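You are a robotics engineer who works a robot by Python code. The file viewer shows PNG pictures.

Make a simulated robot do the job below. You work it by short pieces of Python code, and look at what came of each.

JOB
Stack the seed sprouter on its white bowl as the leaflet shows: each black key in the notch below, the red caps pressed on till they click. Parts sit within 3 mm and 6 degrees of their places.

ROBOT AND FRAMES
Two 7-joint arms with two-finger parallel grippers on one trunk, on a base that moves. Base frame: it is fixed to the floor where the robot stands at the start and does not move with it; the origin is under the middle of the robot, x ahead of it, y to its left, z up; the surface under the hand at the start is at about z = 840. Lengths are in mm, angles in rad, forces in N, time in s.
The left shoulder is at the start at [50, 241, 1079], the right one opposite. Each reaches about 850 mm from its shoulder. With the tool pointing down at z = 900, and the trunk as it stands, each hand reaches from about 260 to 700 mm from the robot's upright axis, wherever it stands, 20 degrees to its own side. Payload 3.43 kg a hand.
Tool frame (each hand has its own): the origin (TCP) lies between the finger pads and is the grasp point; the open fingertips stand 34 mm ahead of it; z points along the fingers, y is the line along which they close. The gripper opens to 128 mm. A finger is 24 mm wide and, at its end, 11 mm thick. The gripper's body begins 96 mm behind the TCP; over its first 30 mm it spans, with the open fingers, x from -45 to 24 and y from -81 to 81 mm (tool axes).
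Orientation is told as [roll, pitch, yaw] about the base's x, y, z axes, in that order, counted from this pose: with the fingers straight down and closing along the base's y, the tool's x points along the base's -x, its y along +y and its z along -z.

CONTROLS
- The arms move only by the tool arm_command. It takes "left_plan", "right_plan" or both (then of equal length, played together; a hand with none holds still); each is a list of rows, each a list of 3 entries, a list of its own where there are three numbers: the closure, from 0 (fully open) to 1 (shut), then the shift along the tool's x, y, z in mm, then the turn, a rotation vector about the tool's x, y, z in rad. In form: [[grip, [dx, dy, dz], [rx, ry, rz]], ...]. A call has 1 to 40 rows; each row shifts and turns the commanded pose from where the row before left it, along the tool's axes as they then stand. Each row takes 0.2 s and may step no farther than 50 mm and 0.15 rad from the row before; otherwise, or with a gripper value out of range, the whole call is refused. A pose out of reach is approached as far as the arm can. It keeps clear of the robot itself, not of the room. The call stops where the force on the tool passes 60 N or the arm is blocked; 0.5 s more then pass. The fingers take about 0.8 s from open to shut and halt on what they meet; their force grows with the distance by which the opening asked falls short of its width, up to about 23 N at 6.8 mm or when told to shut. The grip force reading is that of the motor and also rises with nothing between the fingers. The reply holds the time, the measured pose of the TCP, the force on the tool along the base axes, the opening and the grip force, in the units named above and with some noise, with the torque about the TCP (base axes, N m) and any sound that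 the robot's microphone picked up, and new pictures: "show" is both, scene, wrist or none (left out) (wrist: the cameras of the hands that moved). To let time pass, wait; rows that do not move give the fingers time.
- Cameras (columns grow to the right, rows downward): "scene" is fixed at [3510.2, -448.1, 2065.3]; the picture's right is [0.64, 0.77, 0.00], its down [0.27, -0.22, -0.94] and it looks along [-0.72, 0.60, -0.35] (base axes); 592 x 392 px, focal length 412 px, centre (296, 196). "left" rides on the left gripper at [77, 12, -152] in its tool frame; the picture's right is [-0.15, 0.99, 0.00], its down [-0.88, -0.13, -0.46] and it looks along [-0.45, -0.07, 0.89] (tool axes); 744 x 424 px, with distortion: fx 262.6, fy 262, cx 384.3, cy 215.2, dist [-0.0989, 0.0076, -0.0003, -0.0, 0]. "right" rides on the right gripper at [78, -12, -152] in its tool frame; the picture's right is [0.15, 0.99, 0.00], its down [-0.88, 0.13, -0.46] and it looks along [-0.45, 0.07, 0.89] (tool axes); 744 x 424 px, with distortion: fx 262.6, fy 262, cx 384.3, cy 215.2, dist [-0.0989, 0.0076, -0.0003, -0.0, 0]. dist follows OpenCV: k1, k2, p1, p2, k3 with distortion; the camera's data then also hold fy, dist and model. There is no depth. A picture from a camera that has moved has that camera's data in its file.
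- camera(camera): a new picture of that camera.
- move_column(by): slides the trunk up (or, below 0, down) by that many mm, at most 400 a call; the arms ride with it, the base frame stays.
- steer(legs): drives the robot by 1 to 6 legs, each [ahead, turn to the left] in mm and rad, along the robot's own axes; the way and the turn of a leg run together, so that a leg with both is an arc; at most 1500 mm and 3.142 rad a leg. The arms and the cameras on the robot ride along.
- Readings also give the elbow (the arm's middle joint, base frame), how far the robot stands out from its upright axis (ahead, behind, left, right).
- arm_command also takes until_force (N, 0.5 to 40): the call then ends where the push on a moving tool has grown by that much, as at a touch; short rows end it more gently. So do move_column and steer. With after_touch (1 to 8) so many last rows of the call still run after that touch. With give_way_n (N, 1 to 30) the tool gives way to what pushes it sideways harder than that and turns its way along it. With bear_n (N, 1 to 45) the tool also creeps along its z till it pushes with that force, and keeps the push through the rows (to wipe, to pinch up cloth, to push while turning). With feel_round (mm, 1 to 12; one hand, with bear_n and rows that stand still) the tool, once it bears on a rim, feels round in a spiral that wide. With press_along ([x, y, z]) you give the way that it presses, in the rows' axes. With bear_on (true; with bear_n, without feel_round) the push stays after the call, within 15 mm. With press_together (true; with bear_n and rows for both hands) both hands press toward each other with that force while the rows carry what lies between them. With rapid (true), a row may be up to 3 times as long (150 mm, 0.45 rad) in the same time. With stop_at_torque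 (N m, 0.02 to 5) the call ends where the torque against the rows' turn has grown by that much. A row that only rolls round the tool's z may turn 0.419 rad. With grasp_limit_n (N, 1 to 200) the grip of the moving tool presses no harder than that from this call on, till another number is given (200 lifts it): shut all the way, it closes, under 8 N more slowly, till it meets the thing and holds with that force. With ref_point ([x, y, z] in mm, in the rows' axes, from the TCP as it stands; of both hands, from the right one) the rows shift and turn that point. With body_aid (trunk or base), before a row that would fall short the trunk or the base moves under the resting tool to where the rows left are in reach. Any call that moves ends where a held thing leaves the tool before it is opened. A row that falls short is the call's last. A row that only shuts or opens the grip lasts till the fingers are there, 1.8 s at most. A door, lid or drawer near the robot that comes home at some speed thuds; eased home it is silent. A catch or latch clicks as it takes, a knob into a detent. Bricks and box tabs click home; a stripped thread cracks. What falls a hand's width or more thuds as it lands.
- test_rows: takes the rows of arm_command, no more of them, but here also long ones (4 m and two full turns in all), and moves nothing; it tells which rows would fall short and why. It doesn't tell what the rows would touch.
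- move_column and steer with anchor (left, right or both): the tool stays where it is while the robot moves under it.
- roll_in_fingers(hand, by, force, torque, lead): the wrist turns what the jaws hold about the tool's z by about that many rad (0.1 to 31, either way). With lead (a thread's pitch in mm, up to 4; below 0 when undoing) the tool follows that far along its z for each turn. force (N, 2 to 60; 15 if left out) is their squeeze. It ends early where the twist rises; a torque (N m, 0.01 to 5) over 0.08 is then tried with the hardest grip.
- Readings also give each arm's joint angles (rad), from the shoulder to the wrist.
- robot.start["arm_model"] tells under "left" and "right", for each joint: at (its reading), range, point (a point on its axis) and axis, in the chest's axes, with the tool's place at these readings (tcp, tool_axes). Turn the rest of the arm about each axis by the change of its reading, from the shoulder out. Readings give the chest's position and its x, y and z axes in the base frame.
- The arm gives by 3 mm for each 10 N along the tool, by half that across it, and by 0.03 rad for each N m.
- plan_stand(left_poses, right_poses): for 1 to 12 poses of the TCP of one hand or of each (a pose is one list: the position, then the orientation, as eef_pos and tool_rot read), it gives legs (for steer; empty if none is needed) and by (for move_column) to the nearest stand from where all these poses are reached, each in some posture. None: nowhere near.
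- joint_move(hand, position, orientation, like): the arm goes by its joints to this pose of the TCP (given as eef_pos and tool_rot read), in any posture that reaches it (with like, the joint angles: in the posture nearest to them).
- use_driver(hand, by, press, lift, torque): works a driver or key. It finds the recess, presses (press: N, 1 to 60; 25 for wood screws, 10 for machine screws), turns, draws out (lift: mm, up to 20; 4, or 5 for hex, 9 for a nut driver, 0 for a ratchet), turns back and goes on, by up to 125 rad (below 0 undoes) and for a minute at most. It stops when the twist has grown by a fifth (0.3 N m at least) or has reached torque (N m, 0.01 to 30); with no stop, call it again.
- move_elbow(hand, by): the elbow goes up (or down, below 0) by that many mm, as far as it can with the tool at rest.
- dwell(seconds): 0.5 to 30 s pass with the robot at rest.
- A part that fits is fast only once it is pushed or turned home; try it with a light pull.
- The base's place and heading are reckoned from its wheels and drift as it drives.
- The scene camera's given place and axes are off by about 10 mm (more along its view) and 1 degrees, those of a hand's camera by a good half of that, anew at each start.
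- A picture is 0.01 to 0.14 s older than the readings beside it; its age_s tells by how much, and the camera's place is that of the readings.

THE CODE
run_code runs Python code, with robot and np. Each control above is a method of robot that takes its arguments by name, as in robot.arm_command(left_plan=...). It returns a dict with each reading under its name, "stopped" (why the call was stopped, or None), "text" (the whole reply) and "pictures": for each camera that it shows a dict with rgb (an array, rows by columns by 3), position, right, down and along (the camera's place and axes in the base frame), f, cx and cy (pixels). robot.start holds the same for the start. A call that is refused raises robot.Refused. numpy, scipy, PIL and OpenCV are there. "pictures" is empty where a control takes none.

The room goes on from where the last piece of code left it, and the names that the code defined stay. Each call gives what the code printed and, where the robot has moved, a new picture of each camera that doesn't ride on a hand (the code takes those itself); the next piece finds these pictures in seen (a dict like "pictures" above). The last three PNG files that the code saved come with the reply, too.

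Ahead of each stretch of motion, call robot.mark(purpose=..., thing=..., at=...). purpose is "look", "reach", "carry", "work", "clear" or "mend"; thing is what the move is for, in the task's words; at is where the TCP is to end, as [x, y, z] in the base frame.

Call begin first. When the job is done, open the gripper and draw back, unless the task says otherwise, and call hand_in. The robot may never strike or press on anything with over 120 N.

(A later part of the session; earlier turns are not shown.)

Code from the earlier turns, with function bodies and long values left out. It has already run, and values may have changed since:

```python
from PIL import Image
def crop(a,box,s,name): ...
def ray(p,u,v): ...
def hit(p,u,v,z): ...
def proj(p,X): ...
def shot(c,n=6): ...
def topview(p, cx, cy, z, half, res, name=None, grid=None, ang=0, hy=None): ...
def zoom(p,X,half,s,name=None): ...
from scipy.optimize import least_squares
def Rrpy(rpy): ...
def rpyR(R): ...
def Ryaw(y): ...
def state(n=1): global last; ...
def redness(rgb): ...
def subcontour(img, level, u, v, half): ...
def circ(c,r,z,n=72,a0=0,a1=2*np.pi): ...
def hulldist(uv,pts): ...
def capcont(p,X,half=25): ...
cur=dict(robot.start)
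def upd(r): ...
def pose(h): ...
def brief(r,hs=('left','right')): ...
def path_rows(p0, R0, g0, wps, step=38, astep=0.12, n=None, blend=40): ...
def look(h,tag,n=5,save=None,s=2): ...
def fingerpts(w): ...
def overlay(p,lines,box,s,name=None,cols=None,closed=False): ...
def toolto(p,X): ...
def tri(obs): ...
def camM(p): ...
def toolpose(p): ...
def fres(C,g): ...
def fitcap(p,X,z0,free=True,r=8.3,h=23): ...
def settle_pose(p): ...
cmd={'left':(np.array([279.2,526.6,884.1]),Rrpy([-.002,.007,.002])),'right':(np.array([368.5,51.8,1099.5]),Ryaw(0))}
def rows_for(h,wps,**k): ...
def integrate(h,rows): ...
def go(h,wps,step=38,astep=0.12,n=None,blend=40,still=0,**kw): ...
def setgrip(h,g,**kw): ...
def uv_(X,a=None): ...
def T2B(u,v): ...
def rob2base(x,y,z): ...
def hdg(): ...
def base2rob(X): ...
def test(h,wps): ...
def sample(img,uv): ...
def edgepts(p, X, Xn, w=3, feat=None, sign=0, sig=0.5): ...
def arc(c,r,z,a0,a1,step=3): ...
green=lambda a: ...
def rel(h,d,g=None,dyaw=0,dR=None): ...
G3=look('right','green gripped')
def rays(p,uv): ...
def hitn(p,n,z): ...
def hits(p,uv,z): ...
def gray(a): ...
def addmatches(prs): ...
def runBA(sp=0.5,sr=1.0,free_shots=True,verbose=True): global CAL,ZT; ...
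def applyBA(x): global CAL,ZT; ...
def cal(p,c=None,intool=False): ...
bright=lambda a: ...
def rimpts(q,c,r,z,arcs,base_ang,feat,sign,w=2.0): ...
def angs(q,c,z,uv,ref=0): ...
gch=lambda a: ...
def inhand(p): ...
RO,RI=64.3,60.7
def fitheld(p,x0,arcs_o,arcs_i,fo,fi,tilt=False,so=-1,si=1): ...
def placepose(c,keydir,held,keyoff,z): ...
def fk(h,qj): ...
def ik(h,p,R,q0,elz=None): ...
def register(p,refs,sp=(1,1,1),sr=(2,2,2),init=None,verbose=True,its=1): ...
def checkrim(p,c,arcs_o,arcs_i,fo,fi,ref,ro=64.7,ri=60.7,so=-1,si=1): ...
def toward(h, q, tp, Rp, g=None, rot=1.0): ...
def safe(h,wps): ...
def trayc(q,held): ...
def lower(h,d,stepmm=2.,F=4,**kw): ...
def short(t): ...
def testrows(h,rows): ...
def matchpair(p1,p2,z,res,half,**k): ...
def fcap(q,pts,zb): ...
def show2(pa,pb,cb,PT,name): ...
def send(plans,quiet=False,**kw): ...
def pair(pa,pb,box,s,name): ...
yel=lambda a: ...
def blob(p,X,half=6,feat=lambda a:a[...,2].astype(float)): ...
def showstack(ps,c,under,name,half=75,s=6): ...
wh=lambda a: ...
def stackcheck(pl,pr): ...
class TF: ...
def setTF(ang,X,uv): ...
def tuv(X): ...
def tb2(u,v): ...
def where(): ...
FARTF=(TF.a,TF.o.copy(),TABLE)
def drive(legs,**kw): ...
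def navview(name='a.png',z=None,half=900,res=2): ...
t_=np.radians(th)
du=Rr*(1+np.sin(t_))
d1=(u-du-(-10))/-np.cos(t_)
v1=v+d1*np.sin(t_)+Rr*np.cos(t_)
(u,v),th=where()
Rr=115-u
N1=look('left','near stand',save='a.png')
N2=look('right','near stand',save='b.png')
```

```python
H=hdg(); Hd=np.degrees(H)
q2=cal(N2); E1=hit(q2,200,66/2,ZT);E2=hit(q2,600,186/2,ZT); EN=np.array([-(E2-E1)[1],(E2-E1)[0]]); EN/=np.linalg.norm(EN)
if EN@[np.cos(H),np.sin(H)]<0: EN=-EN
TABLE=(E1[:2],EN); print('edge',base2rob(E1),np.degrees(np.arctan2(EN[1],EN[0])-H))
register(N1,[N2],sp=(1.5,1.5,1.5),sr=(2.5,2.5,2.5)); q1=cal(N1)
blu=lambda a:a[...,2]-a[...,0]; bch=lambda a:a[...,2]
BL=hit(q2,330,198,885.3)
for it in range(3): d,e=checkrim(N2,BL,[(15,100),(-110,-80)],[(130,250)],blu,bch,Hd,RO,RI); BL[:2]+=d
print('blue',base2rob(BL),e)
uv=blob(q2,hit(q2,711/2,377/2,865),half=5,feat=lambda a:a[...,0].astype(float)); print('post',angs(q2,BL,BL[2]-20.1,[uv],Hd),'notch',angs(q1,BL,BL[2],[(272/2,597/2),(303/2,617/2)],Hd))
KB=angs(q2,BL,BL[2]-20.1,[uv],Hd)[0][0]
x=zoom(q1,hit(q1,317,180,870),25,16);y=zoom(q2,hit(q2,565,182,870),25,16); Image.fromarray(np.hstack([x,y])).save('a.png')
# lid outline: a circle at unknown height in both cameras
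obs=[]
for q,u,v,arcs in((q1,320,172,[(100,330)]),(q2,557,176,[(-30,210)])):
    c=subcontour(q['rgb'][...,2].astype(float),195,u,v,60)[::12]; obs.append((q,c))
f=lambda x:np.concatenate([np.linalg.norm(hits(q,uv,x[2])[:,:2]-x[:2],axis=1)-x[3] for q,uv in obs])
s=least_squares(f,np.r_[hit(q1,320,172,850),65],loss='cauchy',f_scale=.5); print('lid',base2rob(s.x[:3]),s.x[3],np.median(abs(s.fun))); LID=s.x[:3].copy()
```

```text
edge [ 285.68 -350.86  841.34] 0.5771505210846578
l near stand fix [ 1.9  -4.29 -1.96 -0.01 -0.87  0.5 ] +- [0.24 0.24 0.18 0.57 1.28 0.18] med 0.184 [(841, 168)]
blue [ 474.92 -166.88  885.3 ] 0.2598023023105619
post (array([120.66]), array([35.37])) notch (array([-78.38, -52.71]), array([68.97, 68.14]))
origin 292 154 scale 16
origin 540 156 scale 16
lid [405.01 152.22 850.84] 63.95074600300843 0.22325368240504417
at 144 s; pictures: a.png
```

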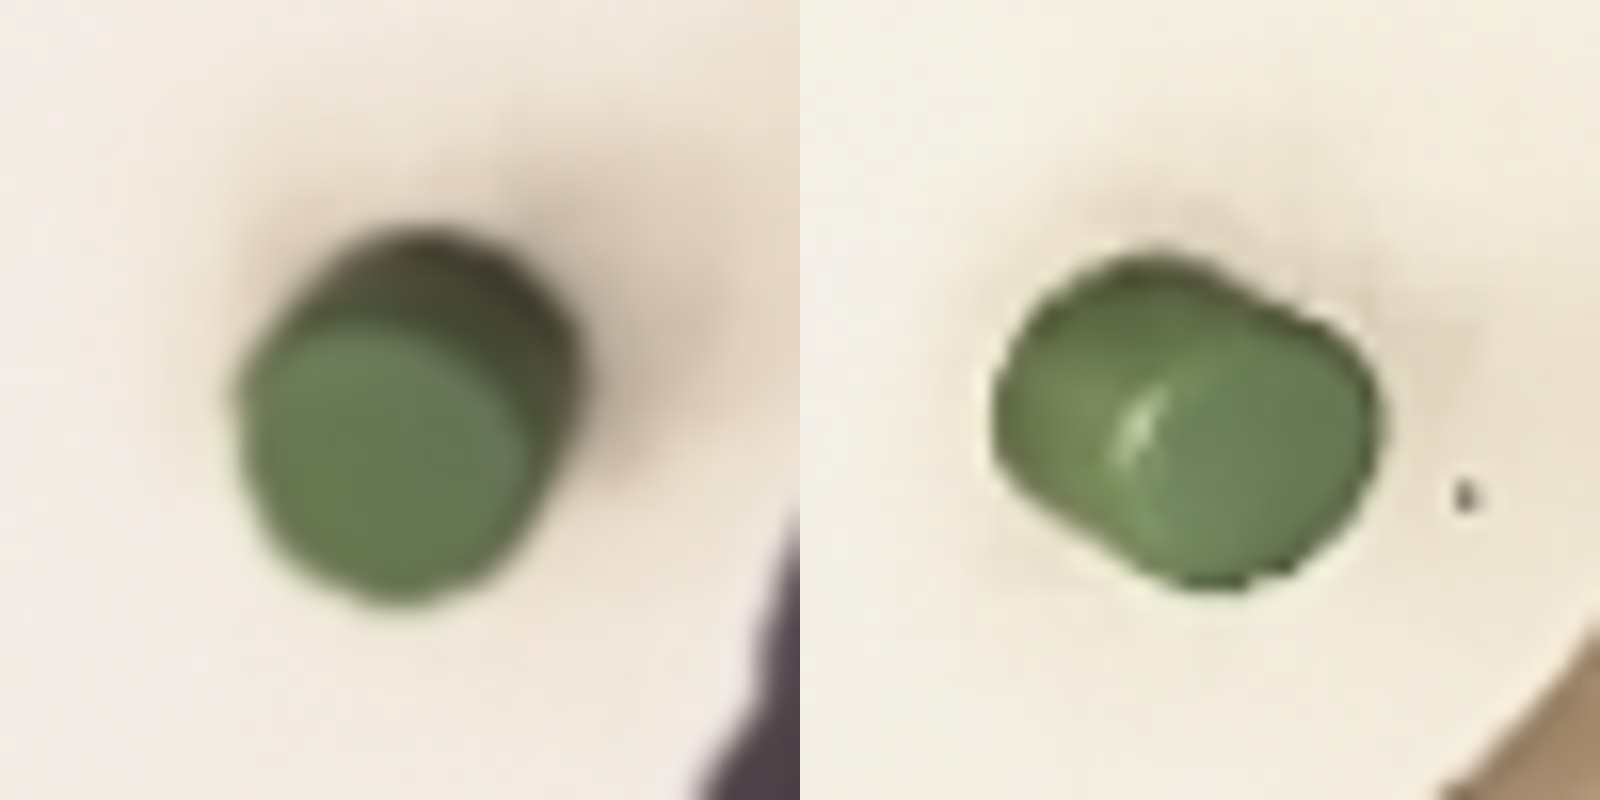

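```python
kp1=np.array([(425,225),(350,248),(500,250),(570,320),(590,390),(560,490),(480,590),(400,610),(310,575),(250,500),(232,400),(270,330)])/16+[292,154]
kp2=(np.array([(1155,250),(1080,275),(1015,340),(992,420),(1010,485),(1130,565),(1220,592),(1310,560),(1375,480),(1383,410),(1340,328),(1240,285)])-[800,0])/16+[540,156]
N1b=dict(N1); N1b.pop('fix')
for q,pts in((cal(N1b),kp1),(q2,kp2)):
    s=least_squares(lambda x:hulldist(proj(q,np.vstack([circ(x,x[2],851),circ(x,x[2],851+x[3])])),pts),[LID[0],LID[1],12,22]); print(base2rob(s.x[:2]),s.x[2:],np.std(s.fun))
    if pts is kp1: KN=s.x.copy()
for x_,y_ in((330,-115),(360,-100),(350,-80),(380,-130),(340,-50)):
    print('left',x_,y_,[short(test('left',[(rob2base(x_,y_,z_),Ryaw(H+yw),1)]))[:22] for z_ in(1050,1075) for yw in(0,-.5)])
for x_,y_,yw in((590,-90,-70),(600,-160,-60),(610,-100,-70),(620,-150,-60)):
    print('right',x_,y_,short(test('right',[(rob2base(x_,y_,1000),Ryaw(H+np.radians(yw)),1),(rob2base(x_,y_,885),Ryaw(H+np.radians(yw)),1)])))
for x_,y_,yw in((290,-150,-62),(310,-130,-62),(300,-170,-55)):
    print('right blue',x_,y_,short(test('right',[(rob2base(x_,y_,1045),Ryaw(H+np.radians(yw)),1),(rob2base(x_,y_,1010),Ryaw(H+np.radians(yw)),1)])))
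for x_,y_,yw in((350,-80,70),(350,-80,-110),(350,-80,45)):
    print('right cap',x_,y_,yw,short(test('right',[(rob2base(x_,y_,1070),Ryaw(H+np.radians(yw)),1),(rob2base(x_,y_,1005),Ryaw(H+np.radians(yw)),1)])))
```

```text
[406.67 154.95] [13.01 16.76] 0.20255255013769996
[405.87 155.61] [12.82 19.01] 0.1465284361249494
left 330 -115 ['left hand would fall s', 'left hand would fall s', 'left hand would fall s', 'left hand would fall s']
left 360 -100 ['left hand would fall s', 'left hand would fall s', 'left hand would fall s', 'left hand would fall s']
left 350 -80 ['left hand would fall s', 'left hand would fall s', 'left hand would fall s', 'left hand would fall s']
left 380 -130 ['left hand would fall s', 'left hand would fall s', 'left hand would fall s', 'left hand would fall s']
left 340 -50 ['every row is in reach', 'every row is in reach', 'every row is in reach', 'every row is in reach']
right 590 -90 every row is in reach
right 600 -160 every row is in reach
right 610 -100 every row is in reach
right 620 -150 every row is in reach
right blue 290 -150 every row is in reach
right blue 310 -130 every row is in reach
right blue 300 -170 every row is in reach
right cap 350 -80 70 every row is in reach
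right cap 350 -80 -110 every row is in reach
right cap 350 -80 45 every row is in reach
at 144 s; pictures: scene
```

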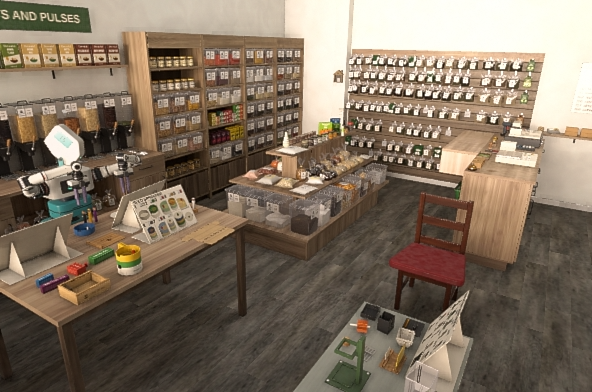

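```python
Rb=Ryaw(H-np.radians(12)); tb_,_=placepose(BL,H-np.radians(12),[0,62.2],0,955)
Rl=cmd['left'][1]; Rl=Ryaw(rpyR(Rl)[2]); tl=np.r_[KN[:2],930]
wr=[(tb_+[0,0,60],Rb,.7),(tb_,Rb,.72)]; wl=[(tl+[0,0,45],Rl,.62),(tl,Rl,.62)]
rr=rows_for('right',wr,n=9,blend=30); rl=rows_for('left',wl,n=9,blend=30)
t=robot.test_rows(left_plan=rl+[[.62,[0,0,42],[0,0,0]]]*1+[[.62,[0,0,0],[0,0,0]]],right_plan=rr+[[.7,[0,0,31],[0,0,0]]]*2)['text']; print(t); assert 'every row' in t
robot.mark(purpose='reach',thing='blue tray and lid',at=(tb_-[0,0,60]).tolist())
r=send({'left':rl,'right':rr})
N3=look('left','lid hover');N4=look('right','blue hover')
q=cal(N4); B_=BL.copy(); Yd=np.degrees(rpyR(q['R'])[2])
for it in range(3): d,e=checkrim(N4,B_,[(20,150)],[(60,250)],blu,bch,Yd,RO,RI); B_[:2]+=d
print('blue in tool',q['R'].T@(B_-q['tcp']),e,rpyR(q['R'])*1000)
a=overlay(q,[circ(B_,RO,B_[2]),circ(B_,RI,B_[2])],(350,80,550,270),4,closed=True,cols=[(255,255,0)]*2)
ql=cal(N3); cc=subcontour(-ql['rgb'][...,2].astype(float),-150,*proj(ql,[*KN[:2],860])[0],22)[::4]
s=least_squares(lambda x:hulldist(proj(ql,np.vstack([circ(x,x[2],851),circ(x,x[2],851+x[3])])),cc),KN,loss='soft_l1'); print(s.x,np.std(s.fun),'knob in tool',ql['R'].T@(np.r_[s.x[:2],851]-ql['tcp']),rpyR(ql['R'])*1000); KN2=s.x.copy()
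b=overlay(ql,[circ(KN2,KN2[2],851),circ(KN2,KN2[2],851+KN2[3]),circ(KN2,64.3,851)],(280,80,480,270),4,closed=True,cols=[(255,0,0)]*3)
Image.fromarray(np.hstack([a,b])).save('a.png')
```

```text
every row is in reach
t 146.5 stopped None base [299.7, -267.9, 0.404] out [513.0, 280.0, 489.0, 514.0] chest [297.8, -273.4, 1076.9]
left eef_pos=[609.3, 28.1, 933.9] tool_rot=[-0.005, -0.007, 0.229] wrist_force=[0.5, -0.6, 0.9] wrist_torque=[0.03, 0.02, 0.0] width=49.1 grip_force=0.0 elbow=[392.6, 235.6, 1144.0] joint angles=[1.843, 0.721, -1.593, 1.943, 1.819, -1.639, 1.054]
right eef_pos=[812.0, -299.5, 956.2] tool_rot=[-0.004, 0.005, 0.191] wrist_force=[-0.6, -0.1, 0.3] wrist_torque=[0.0, 0.02, 0.01] width=36.3 grip_force=0.1 elbow=[717.8, -579.8, 1155.8] joint angles=[1.937, 0.794, -1.698, 1.71, -1.295, 1.677, -2.018]
  > left joints allow a turn about the tool's z of: [4.014, -1.92]
  > right joints allow a turn about the tool's z of: [5.236, -0.873]
blue in tool [ 1.27 61.4  69.8 ] 0.1846878996150239 [ -5.63   6.52 191.93]
[606.44  31.11  15.08  17.05] 1.437903804167045 knob in tool [ 2.24  3.6  82.8 ] [ -2.58  -3.64 230.58]
at 147 s; pictures: scene, a.png
```

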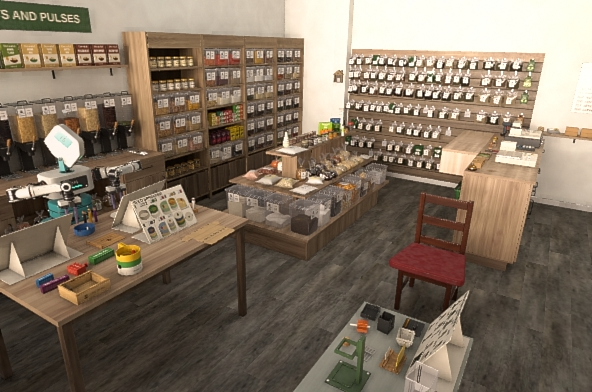

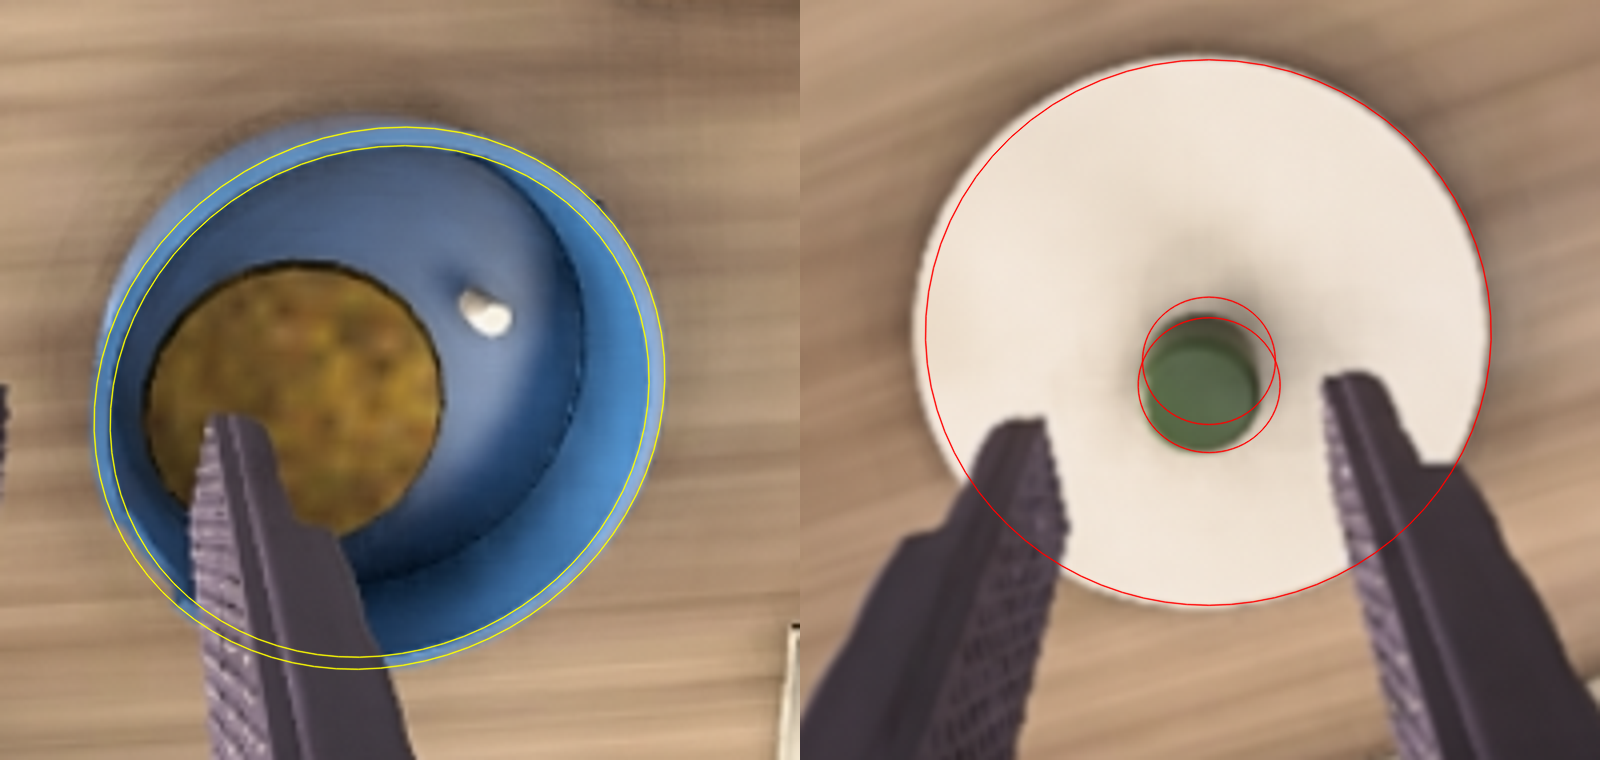

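```python
Yl=np.degrees(rpyR(ql['R'])[2]); X=np.r_[KN2[:2],851]
def lidfit(p,X,arcs,ref,intool=False,r=65):
    q=inhand(p) if intool else cal(p); X=np.array(X,float)
    for it in range(3):
        uv=rimpts(q,X,r,X[2],arcs,ref,bch,-1,w=3.5)
        s=least_squares(lambda y:np.linalg.norm(hits(q,uv,X[2])[:,:2]-y[:2],axis=1)-y[2],[X[0],X[1],r],loss='soft_l1',f_scale=.3); X[:2]=s.x[:2]; r=s.x[2]
    return X,r,np.std(s.fun)
for z in(851,854):
    print(z,lidfit(N3,np.r_[X[:2],z],[(75,285),(-15,15)],Yl),lidfit(N1b,np.r_[X[:2],z],[(100,350)],Yl),lidfit(N2,np.r_[X[:2],z],[(0,357)],Yl))
LC=lidfit(N3,np.r_[X[:2],852.5],[(75,285),(-15,15)],Yl)[0]
wl=toward('left',ql,np.r_[LC[:2],891],Ryaw(rpyR(ql['R'])[2]),.67,rot=.7)
tp,Rp=placepose(B_,rpyR(q['R'])[2],[0,62.2],0,895); wr=toward('right',q,tp,Rp,.82,rot=.7)
r=send({'left':rows_for('left',[wl],n=5),'right':rows_for('right',[wr],n=5)})
N5=look('left','lid down');N6=look('right','blue down')
print('blue',fitheld(N6,[0,62.2,-9.7],[(20,150)],[(60,240)],blu,bch)[:2])
print('lid',lidfit(N5,[0,0,-38.5],[(75,285)],0,True))
Image.fromarray(np.hstack([np.array(Image.fromarray(g['rgb']).crop(bx).resize((880,840),Image.BICUBIC)) for g,bx in ((N6,(350,80,570,290)),(N5,(270,80,490,290)))])).save('a.png')
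```

```text
851 (array([606.84,  29.33, 851.  ]), np.float64(65.07589225445223), np.float64(0.11058553249552616)) (array([606.97,  29.6 , 851.  ]), np.float64(65.09500348231275), np.float64(0.1452536055605831)) (array([608.51,  25.36, 851.  ]), np.float64(64.9484790357129), np.float64(0.43687589123145787))
854 (array([605.88,  29.26, 854.  ]), np.float64(64.22674269034506), np.float64(0.10913853061611099)) (array([605.88,  30.25, 854.  ]), np.float64(64.50146330101946), np.float64(0.14392980649409515)) (array([608.78,  23.  , 854.  ]), np.float64(64.39076562471261), np.float64(0.43314143457930154))
t 148.7 stopped None base [299.7, -267.9, 0.404] out [508.0, 280.0, 496.0, 523.0] chest [297.1, -274.2, 1079.5]
left eef_pos=[606.6, 29.1, 890.7] tool_rot=[-0.005, -0.005, 0.227] wrist_force=[0.1, 0.8, -0.5] wrist_torque=[0.01, 0.0, -0.01] width=42.4 grip_force=0.1 elbow=[390.0, 239.1, 1126.1] joint angles=[1.777, 0.74, -1.653, 1.984, 1.733, -1.56, 1.063]
right eef_pos=[809.5, -301.1, 896.1] tool_rot=[-0.001, 0.002, 0.193] wrist_force=[0.3, -0.6, -0.3] wrist_torque=[0.0, -0.01, -0.01] width=22.9 grip_force=0.1 elbow=[720.7, -588.2, 1137.5] joint angles=[1.857, 0.827, -1.775, 1.787, -1.381, 1.541, -1.993]
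  > left joints allow a turn about the tool's z of: [4.014, -1.92]
  > right joints allow a turn about the tool's z of: [5.061, -0.873]
blue (array([ 0.88, 62.5 , -9.23]), np.float64(0.08938988933141112))
lid (array([ -0.9 ,  -0.28, -38.5 ]), np.float64(64.27668858932584), np.float64(0.06184825984169619))
at 149 s; pictures: scene, a.png
```

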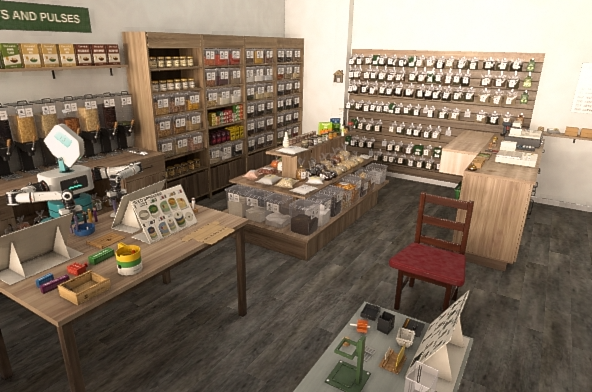

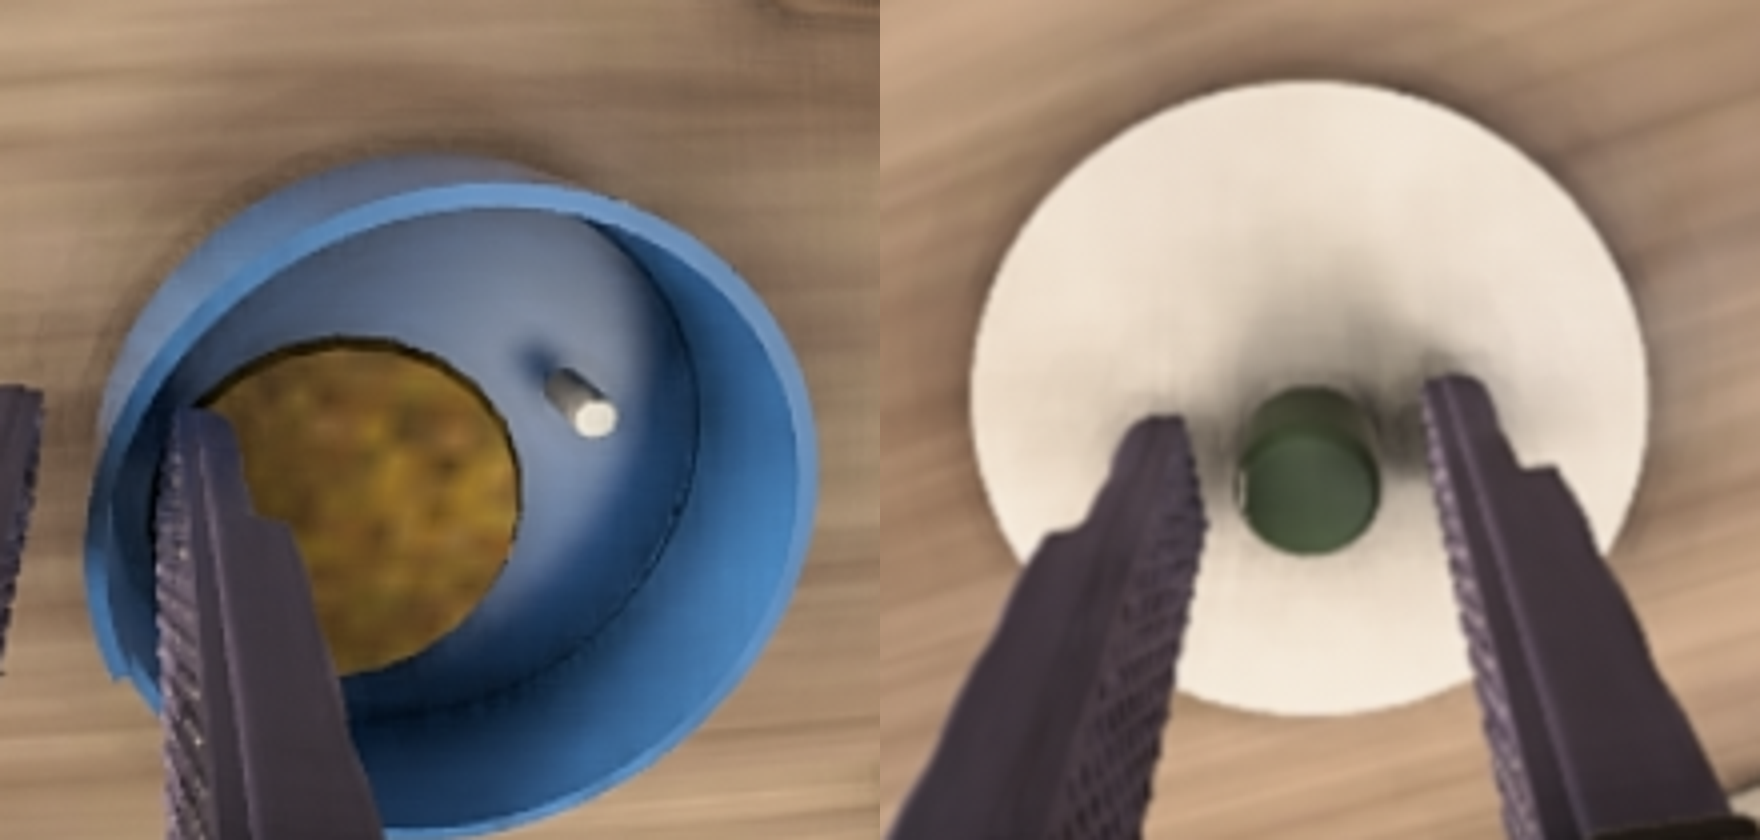

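```python
r=send({'left':[[1,[0,0,0],[0,0,0]]],'right':[[1,[0,0,0],[0,0,0]]]})
N7=look('left','lid gripped');N8=look('right','blue gripped')
assert 22<cur['left_width']<28 and 3<cur['right_width']<6
wr=[rel('right',[0,0,150]),(rob2base(410,-190,1052),Ryaw(H-np.radians(35)),1)]; wl=[rel('left',[0,0,110]),(rob2base(395,215,1040),cmd['left'][1],1)]
rr=rows_for('right',wr,n=11,blend=22); rl=rows_for('left',wl,n=11,blend=30)
t=robot.test_rows(left_plan=rl,right_plan=rr)['text']; print(t); assert 'every row' in t
fa,fo,_=FARTF
robot.mark(purpose='carry',thing='blue tray and lid',at=[*tb2(1247,-356).tolist(),1030])
r=send({'left':rl,'right':rr})
N9=look('left','lid lifted',save='a.png');N10=look('right','blue lifted',save='b.png')
for p in(N8,N10): print('blue',fitheld(p,[0,62.2,-9.7],[(20,150)],[(60,240)],blu,bch)[:2],fitheld(p,[0,62.2,-9.7],[(20,150)],[(60,240)],blu,bch,True)[:2])
for p in(N7,N9): print('lid',lidfit(p,[0,0,-38.5],[(60,300)],0,True))
```

```text
t 149.5 stopped None base [299.7, -267.9, 0.404] out [507.0, 280.0, 496.0, 523.0] chest [297.1, -274.3, 1079.5]
left eef_pos=[606.6, 29.1, 890.7] tool_rot=[-0.004, -0.005, 0.227] wrist_force=[-0.8, 0.8, -0.5] wrist_torque=[0.03, 0.01, -0.02] width=24.2 grip_force=22.9 elbow=[390.0, 239.1, 1126.1] joint angles=[1.777, 0.74, -1.653, 1.984, 1.733, -1.56, 1.063]
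right eef_pos=[809.6, -301.1, 896.1] tool_rot=[-0.001, 0.0, 0.193] wrist_force=[-0.2, -0.5, 0.1] wrist_torque=[-0.01, 0.0, 0.0] width=2.6 grip_force=22.6 elbow=[720.7, -588.2, 1137.5] joint angles=[1.857, 0.829, -1.775, 1.787, -1.381, 1.539, -1.993]
  > left joints allow a turn about the tool's z of: [4.014, -1.92]
  > right joints allow a turn about the tool's z of: [5.061, -0.873]
Traceback (most recent call last):
  File "code77", line 4, in <module>
    assert 22<cur['left_width']<28 and 3<cur['right_width']<6
           ^^^^^^^^^^^^^^^^^^^^^^^^^^^^^^^^^^^^^^^^^^^^^^^^^^
AssertionError
at 150 s; pictures: scene
```

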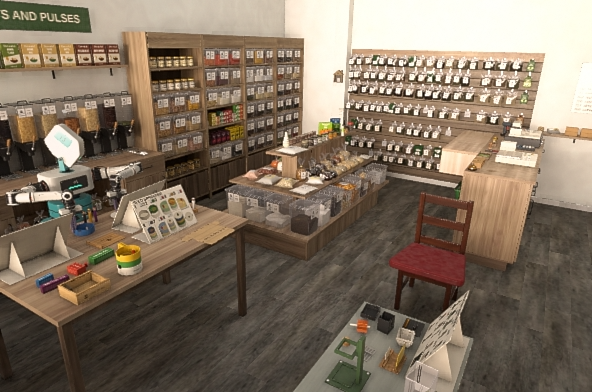

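```python
for p in(N6,N8): print('blue',fitheld(p,[0,62.2,-9.7],[(20,150)],[(60,240)],blu,bch)[:2],fitheld(p,[0,62.2,-9.7],[(20,150)],[(60,240)],blu,bch,True)[:2])
pair(N8,G3,(330,100,570,300),4,'a.png')
```

```text
blue (array([ 0.88, 62.5 , -9.23]), np.float64(0.08938988933141112)) (array([ 0.89, 62.31, -9.  ,  3.48, -0.78]), np.float64(0.08492643829405364))
blue (array([-1.81, 61.82, -9.29]), np.float64(0.08228084262234246)) (array([-1.79, 61.74, -9.3 ,  1.94, -2.39]), np.float64(0.07564293064348618))
at 150 s; pictures: a.png
```

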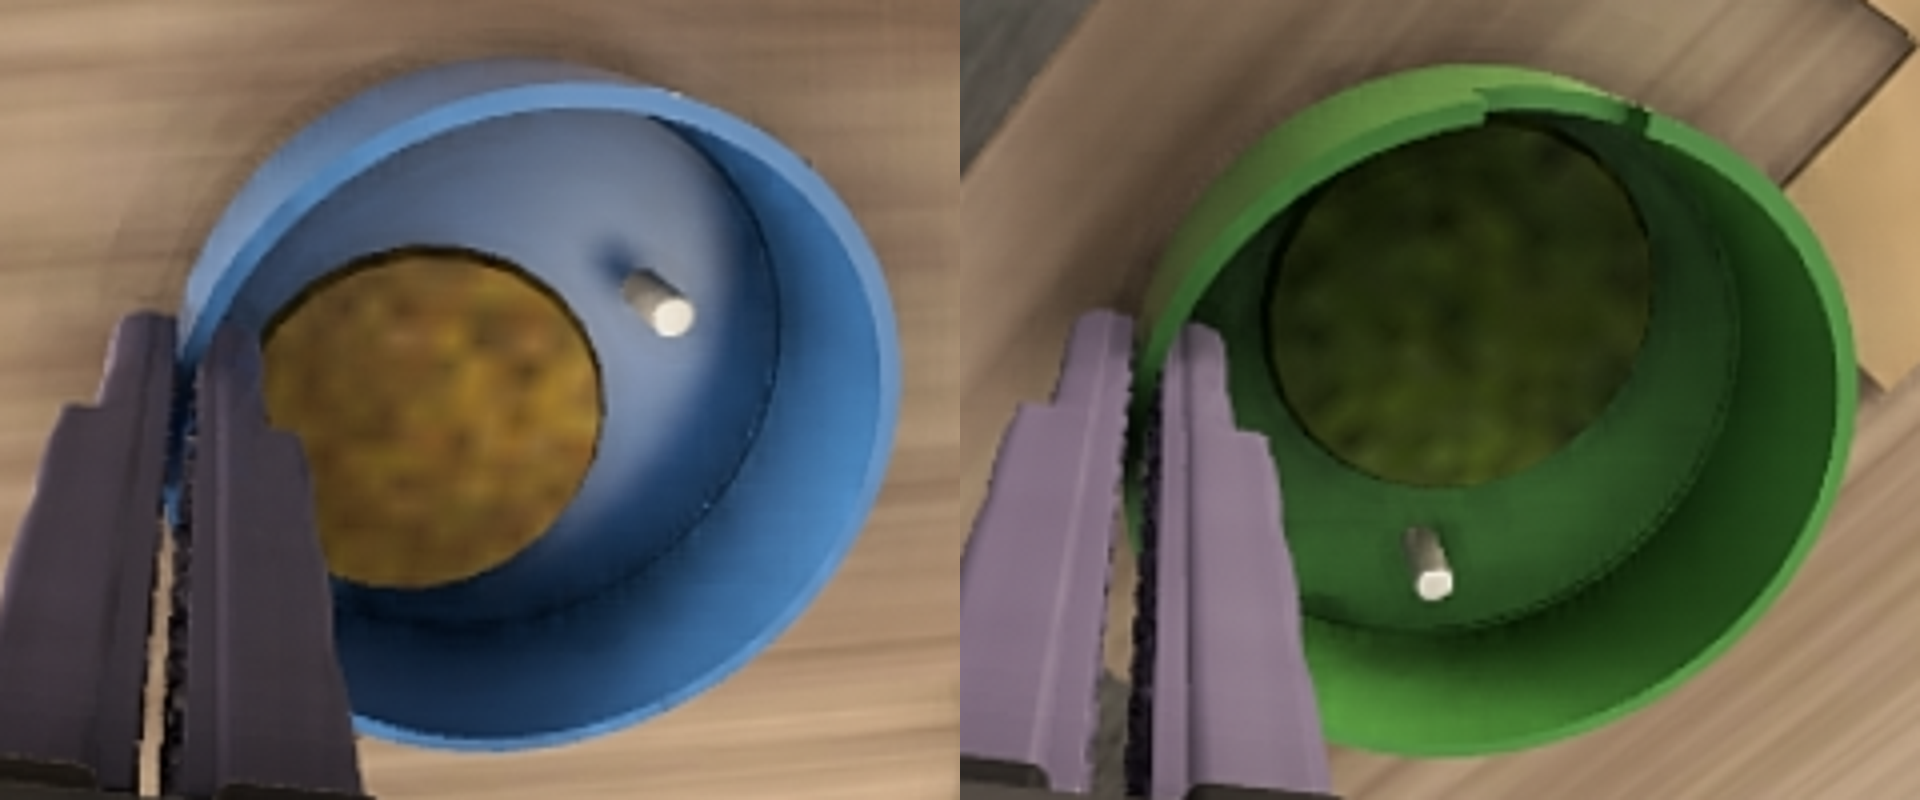

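```python
wr=[rel('right',[0,0,150]),(rob2base(410,-190,1052),Ryaw(H-np.radians(35)),1)]; wl=[rel('left',[0,0,110]),(rob2base(395,215,1040),cmd['left'][1],1)]
rr=rows_for('right',wr,n=12,blend=22); rl=rows_for('left',wl,n=12,blend=30)
t=robot.test_rows(left_plan=rl,right_plan=rr)['text']; print(t); assert 'every row' in t
robot.mark(purpose='carry',thing='blue tray and lid',at=[*tb2(1247,-356).tolist(),1030])
r=send({'left':rl,'right':rr})
N9=look('left','lid lifted',save='a.png');N10=look('right','blue lifted',save='b.png')
for p in(N8,N10): print('blue',fitheld(p,[0,62.2,-9.7],[(20,150)],[(60,240)],blu,bch)[:2],fitheld(p,[-1.8,61.8,-9.3],[(20,150)],[(60,240)],blu,bch,True)[:2])
for p in(N7,N9): print('lid',lidfit(p,[0,0,-38.5],[(60,300)],0,True))
```

```text
every row is in reach
t 152.4 stopped None base [299.7, -267.9, 0.404] out [471.0, 280.0, 518.0, 495.0] chest [297.6, -272.8, 1075.2]
left eef_pos=[577.5, 78.7, 1042.4] tool_rot=[0.002, 0.004, 0.229] wrist_force=[-0.1, -0.9, -0.7] wrist_torque=[-0.03, 0.01, -0.01] width=24.2 grip_force=22.9 elbow=[344.6, 244.1, 1185.3] joint angles=[2.091, 0.829, -1.557, 1.836, 2.028, -1.855, 0.901]
right eef_pos=[749.1, -284.4, 1054.0] tool_rot=[-0.004, 0.007, -0.208] wrist_force=[-0.6, 0.3, -0.8] wrist_torque=[-0.03, 0.04, 0.01] width=2.6 grip_force=22.8 elbow=[697.5, -569.3, 1211.2] joint angles=[2.164, 0.723, -1.653, 1.731, -1.068, 1.806, -1.48]
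  > left joints allow a turn about the tool's z of: [3.84, -2.443]
  > right joints allow a turn about the tool's z of: [4.887, -1.571]
blue (array([-1.81, 61.82, -9.29]), np.float64(0.08228084262234246)) (array([-1.79, 61.74, -9.3 ,  1.93, -2.4 ]), np.float64(0.07564103807227349))
blue (array([-1.78, 61.81, -9.57]), np.float64(0.09792004832659032)) (array([-1.82, 61.66, -9.15,  1.7 ,  4.4 ]), np.float64(0.0879838360701554))
lid (array([ -0.88,   0.1 , -38.5 ]), np.float64(64.27518277687857), np.float64(0.07782064982505942))
lid (array([ -0.84,   0.09, -38.5 ]), np.float64(64.24586950138807), np.float64(0.0912128447897156))
at 152 s; pictures: scene, a.png, b.png
```

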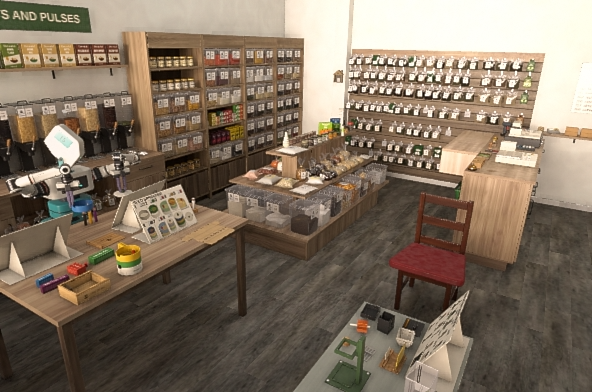

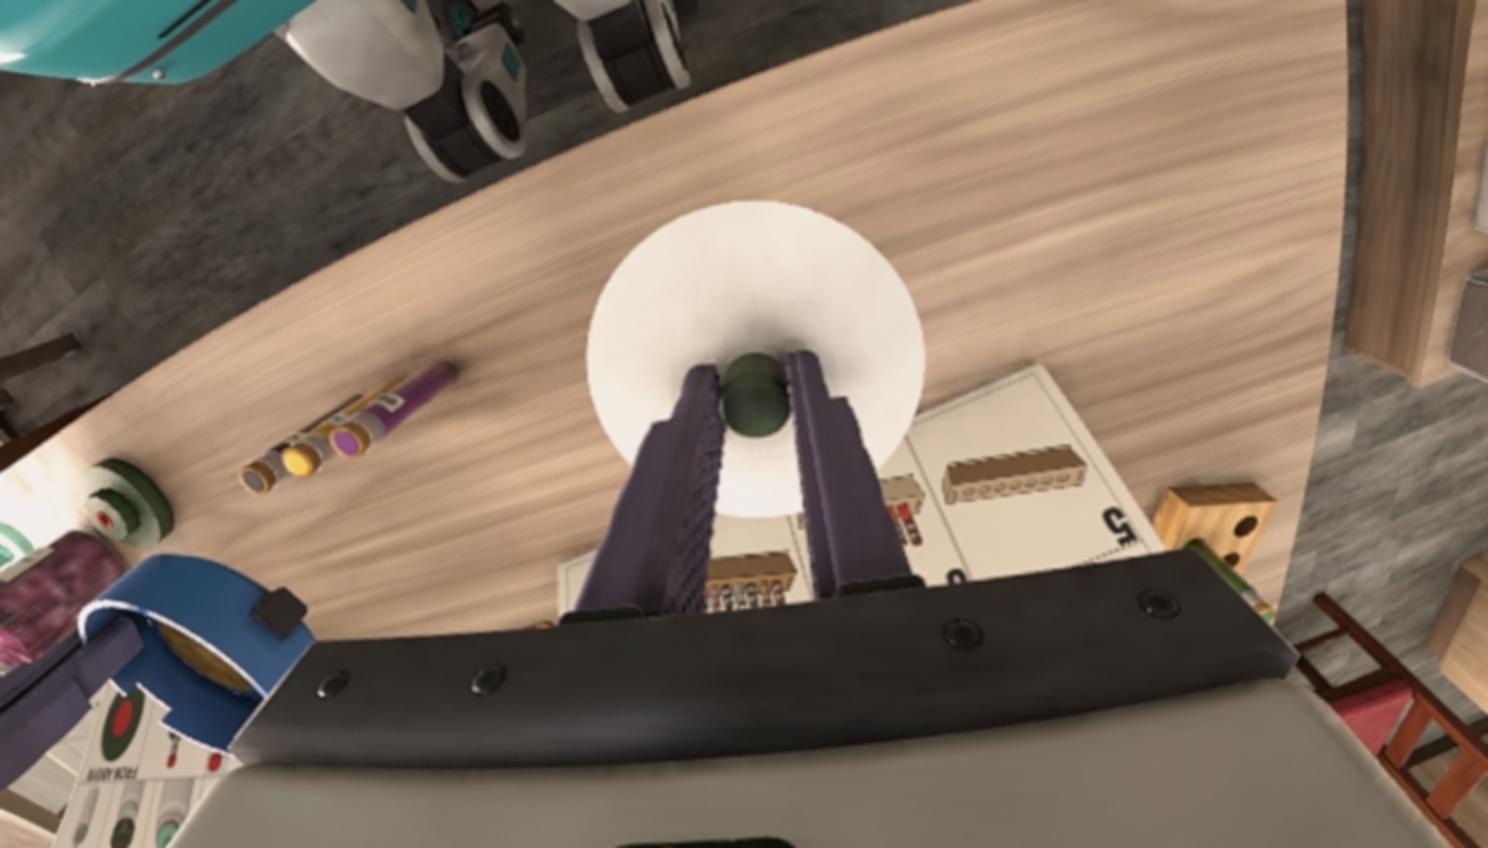

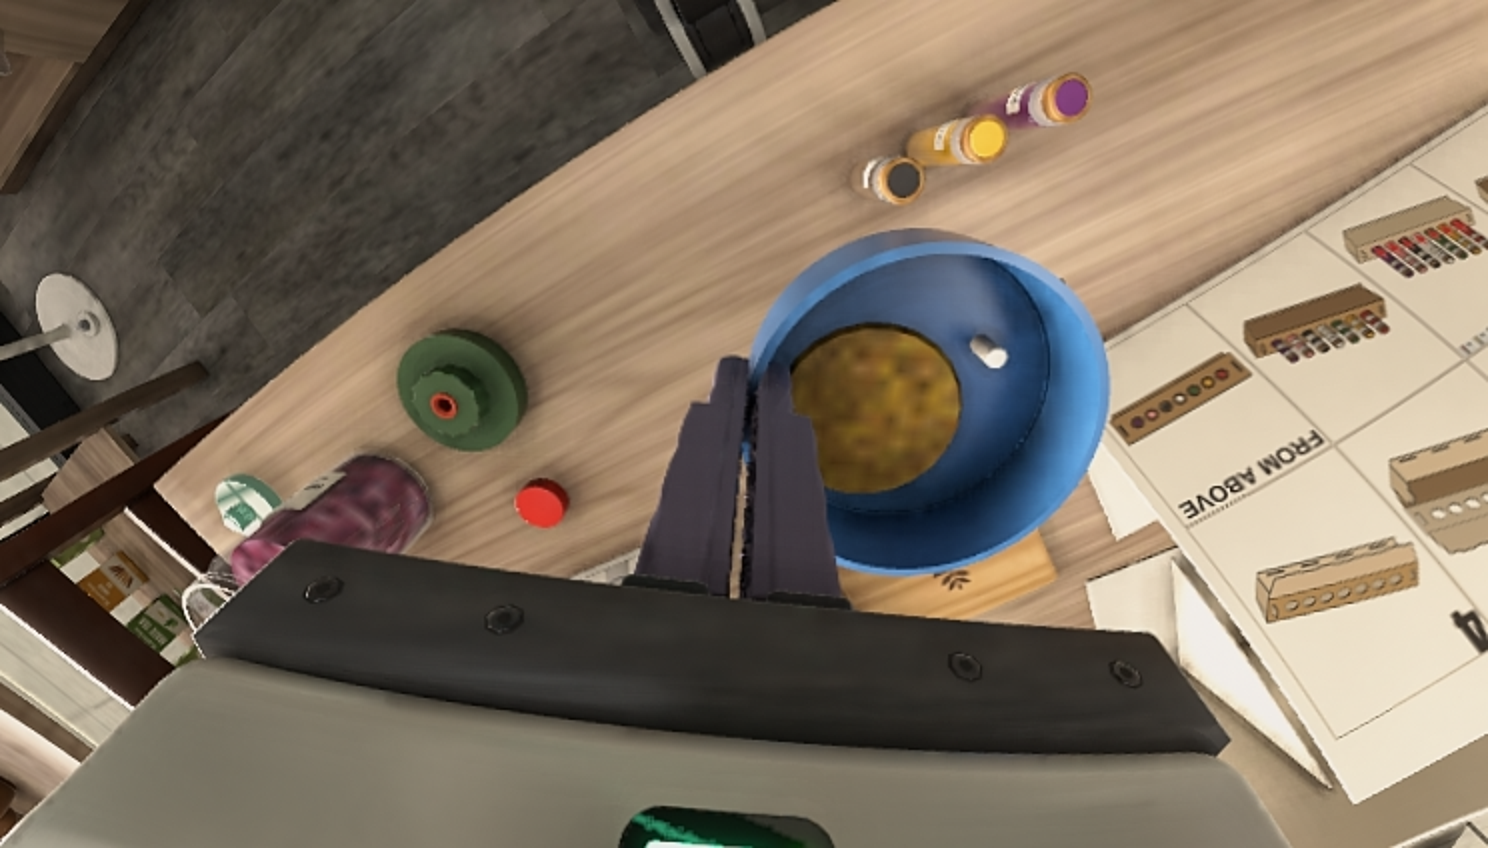

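```python
ty_=hit(cal(N10),987/2,135/2,951.5)
setTF(np.arctan2(EN[1],EN[0]),ty_,(491,-95)); (u,v),th=where(); print(u,v,th)
r=drive([[-185,float(np.radians(90-th))],[400,0]])
a,b=navview()
```

```text
115.85885290385272 -33.779842858681306 -0.5666139100633814
t 158.9 stopped None base [101.0, -58.1, 1.927] out [470.0, 280.0, 518.0, 495.0] chest [100.2, -55.6, 1075.7]
table frame (array([ 22.5 , 244.48]), np.float64(86.4987541715787))
grid centre [  0. 200.]
at 159 s; pictures: scene, a.png
```

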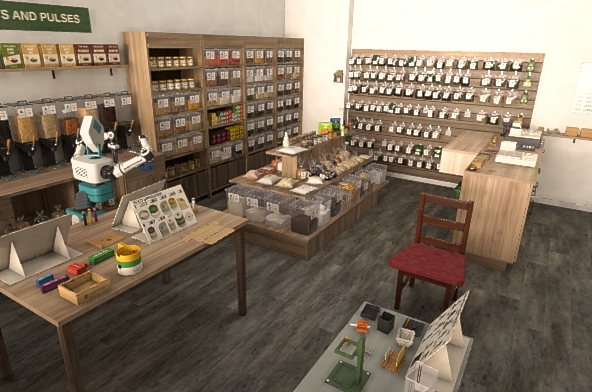

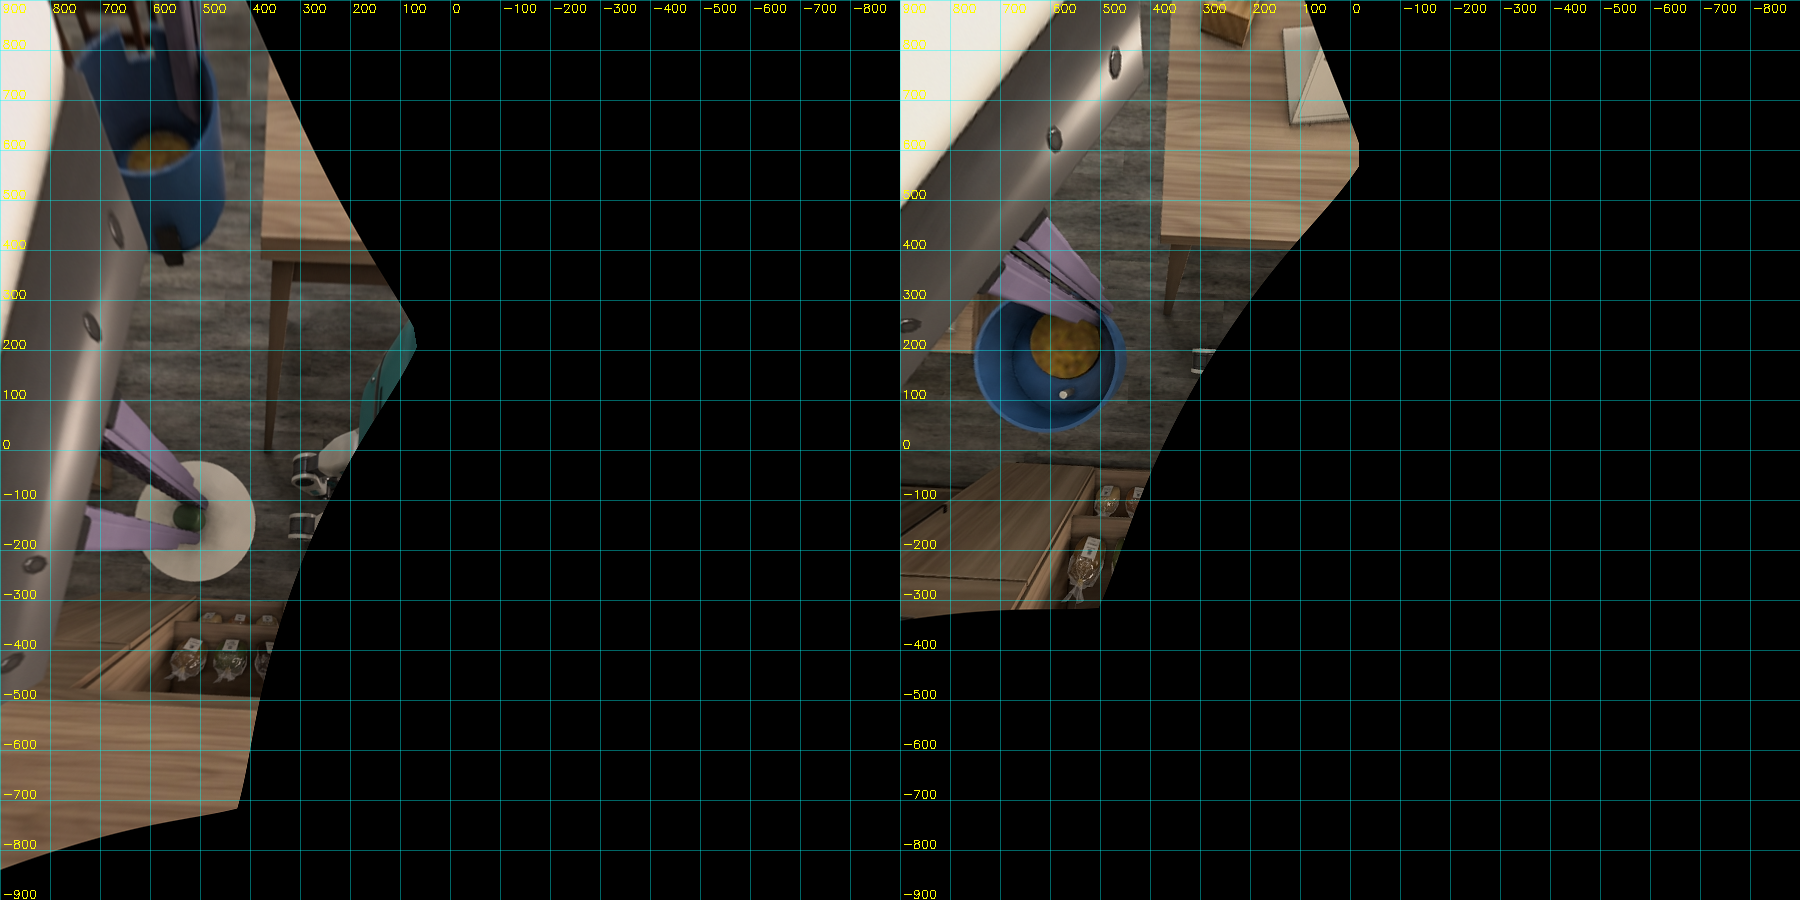

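```python
setTF(TF.a-np.radians(2.4),tb2(428,578),(395,597)); (u,v),th=where(); print(u,v,th)
Rr=480.; t_=np.radians(th); d1=(1065-v-Rr*(1-np.cos(t_)))/np.sin(t_); u1=u+d1*np.cos(t_)+Rr*np.sin(t_)
r=drive([[float(d1),0],[float(Rr*t_),float(-t_)],[float(900-u1),0]])
a,b=navview()
```

```text
3.826047412274221 246.790190534798 88.89875417157867
t 167.1 stopped None base [624.3, 1083.0, 0.487] out [469.0, 280.0, 518.0, 495.0] chest [623.3, 1083.1, 1076.1]
  > cut short: leg 2
table frame (array([ 905.12, 1117.39]), np.float64(6.396264601523484))
grid centre [ 900. 1100.]
at 167 s; pictures: scene, a.png
```

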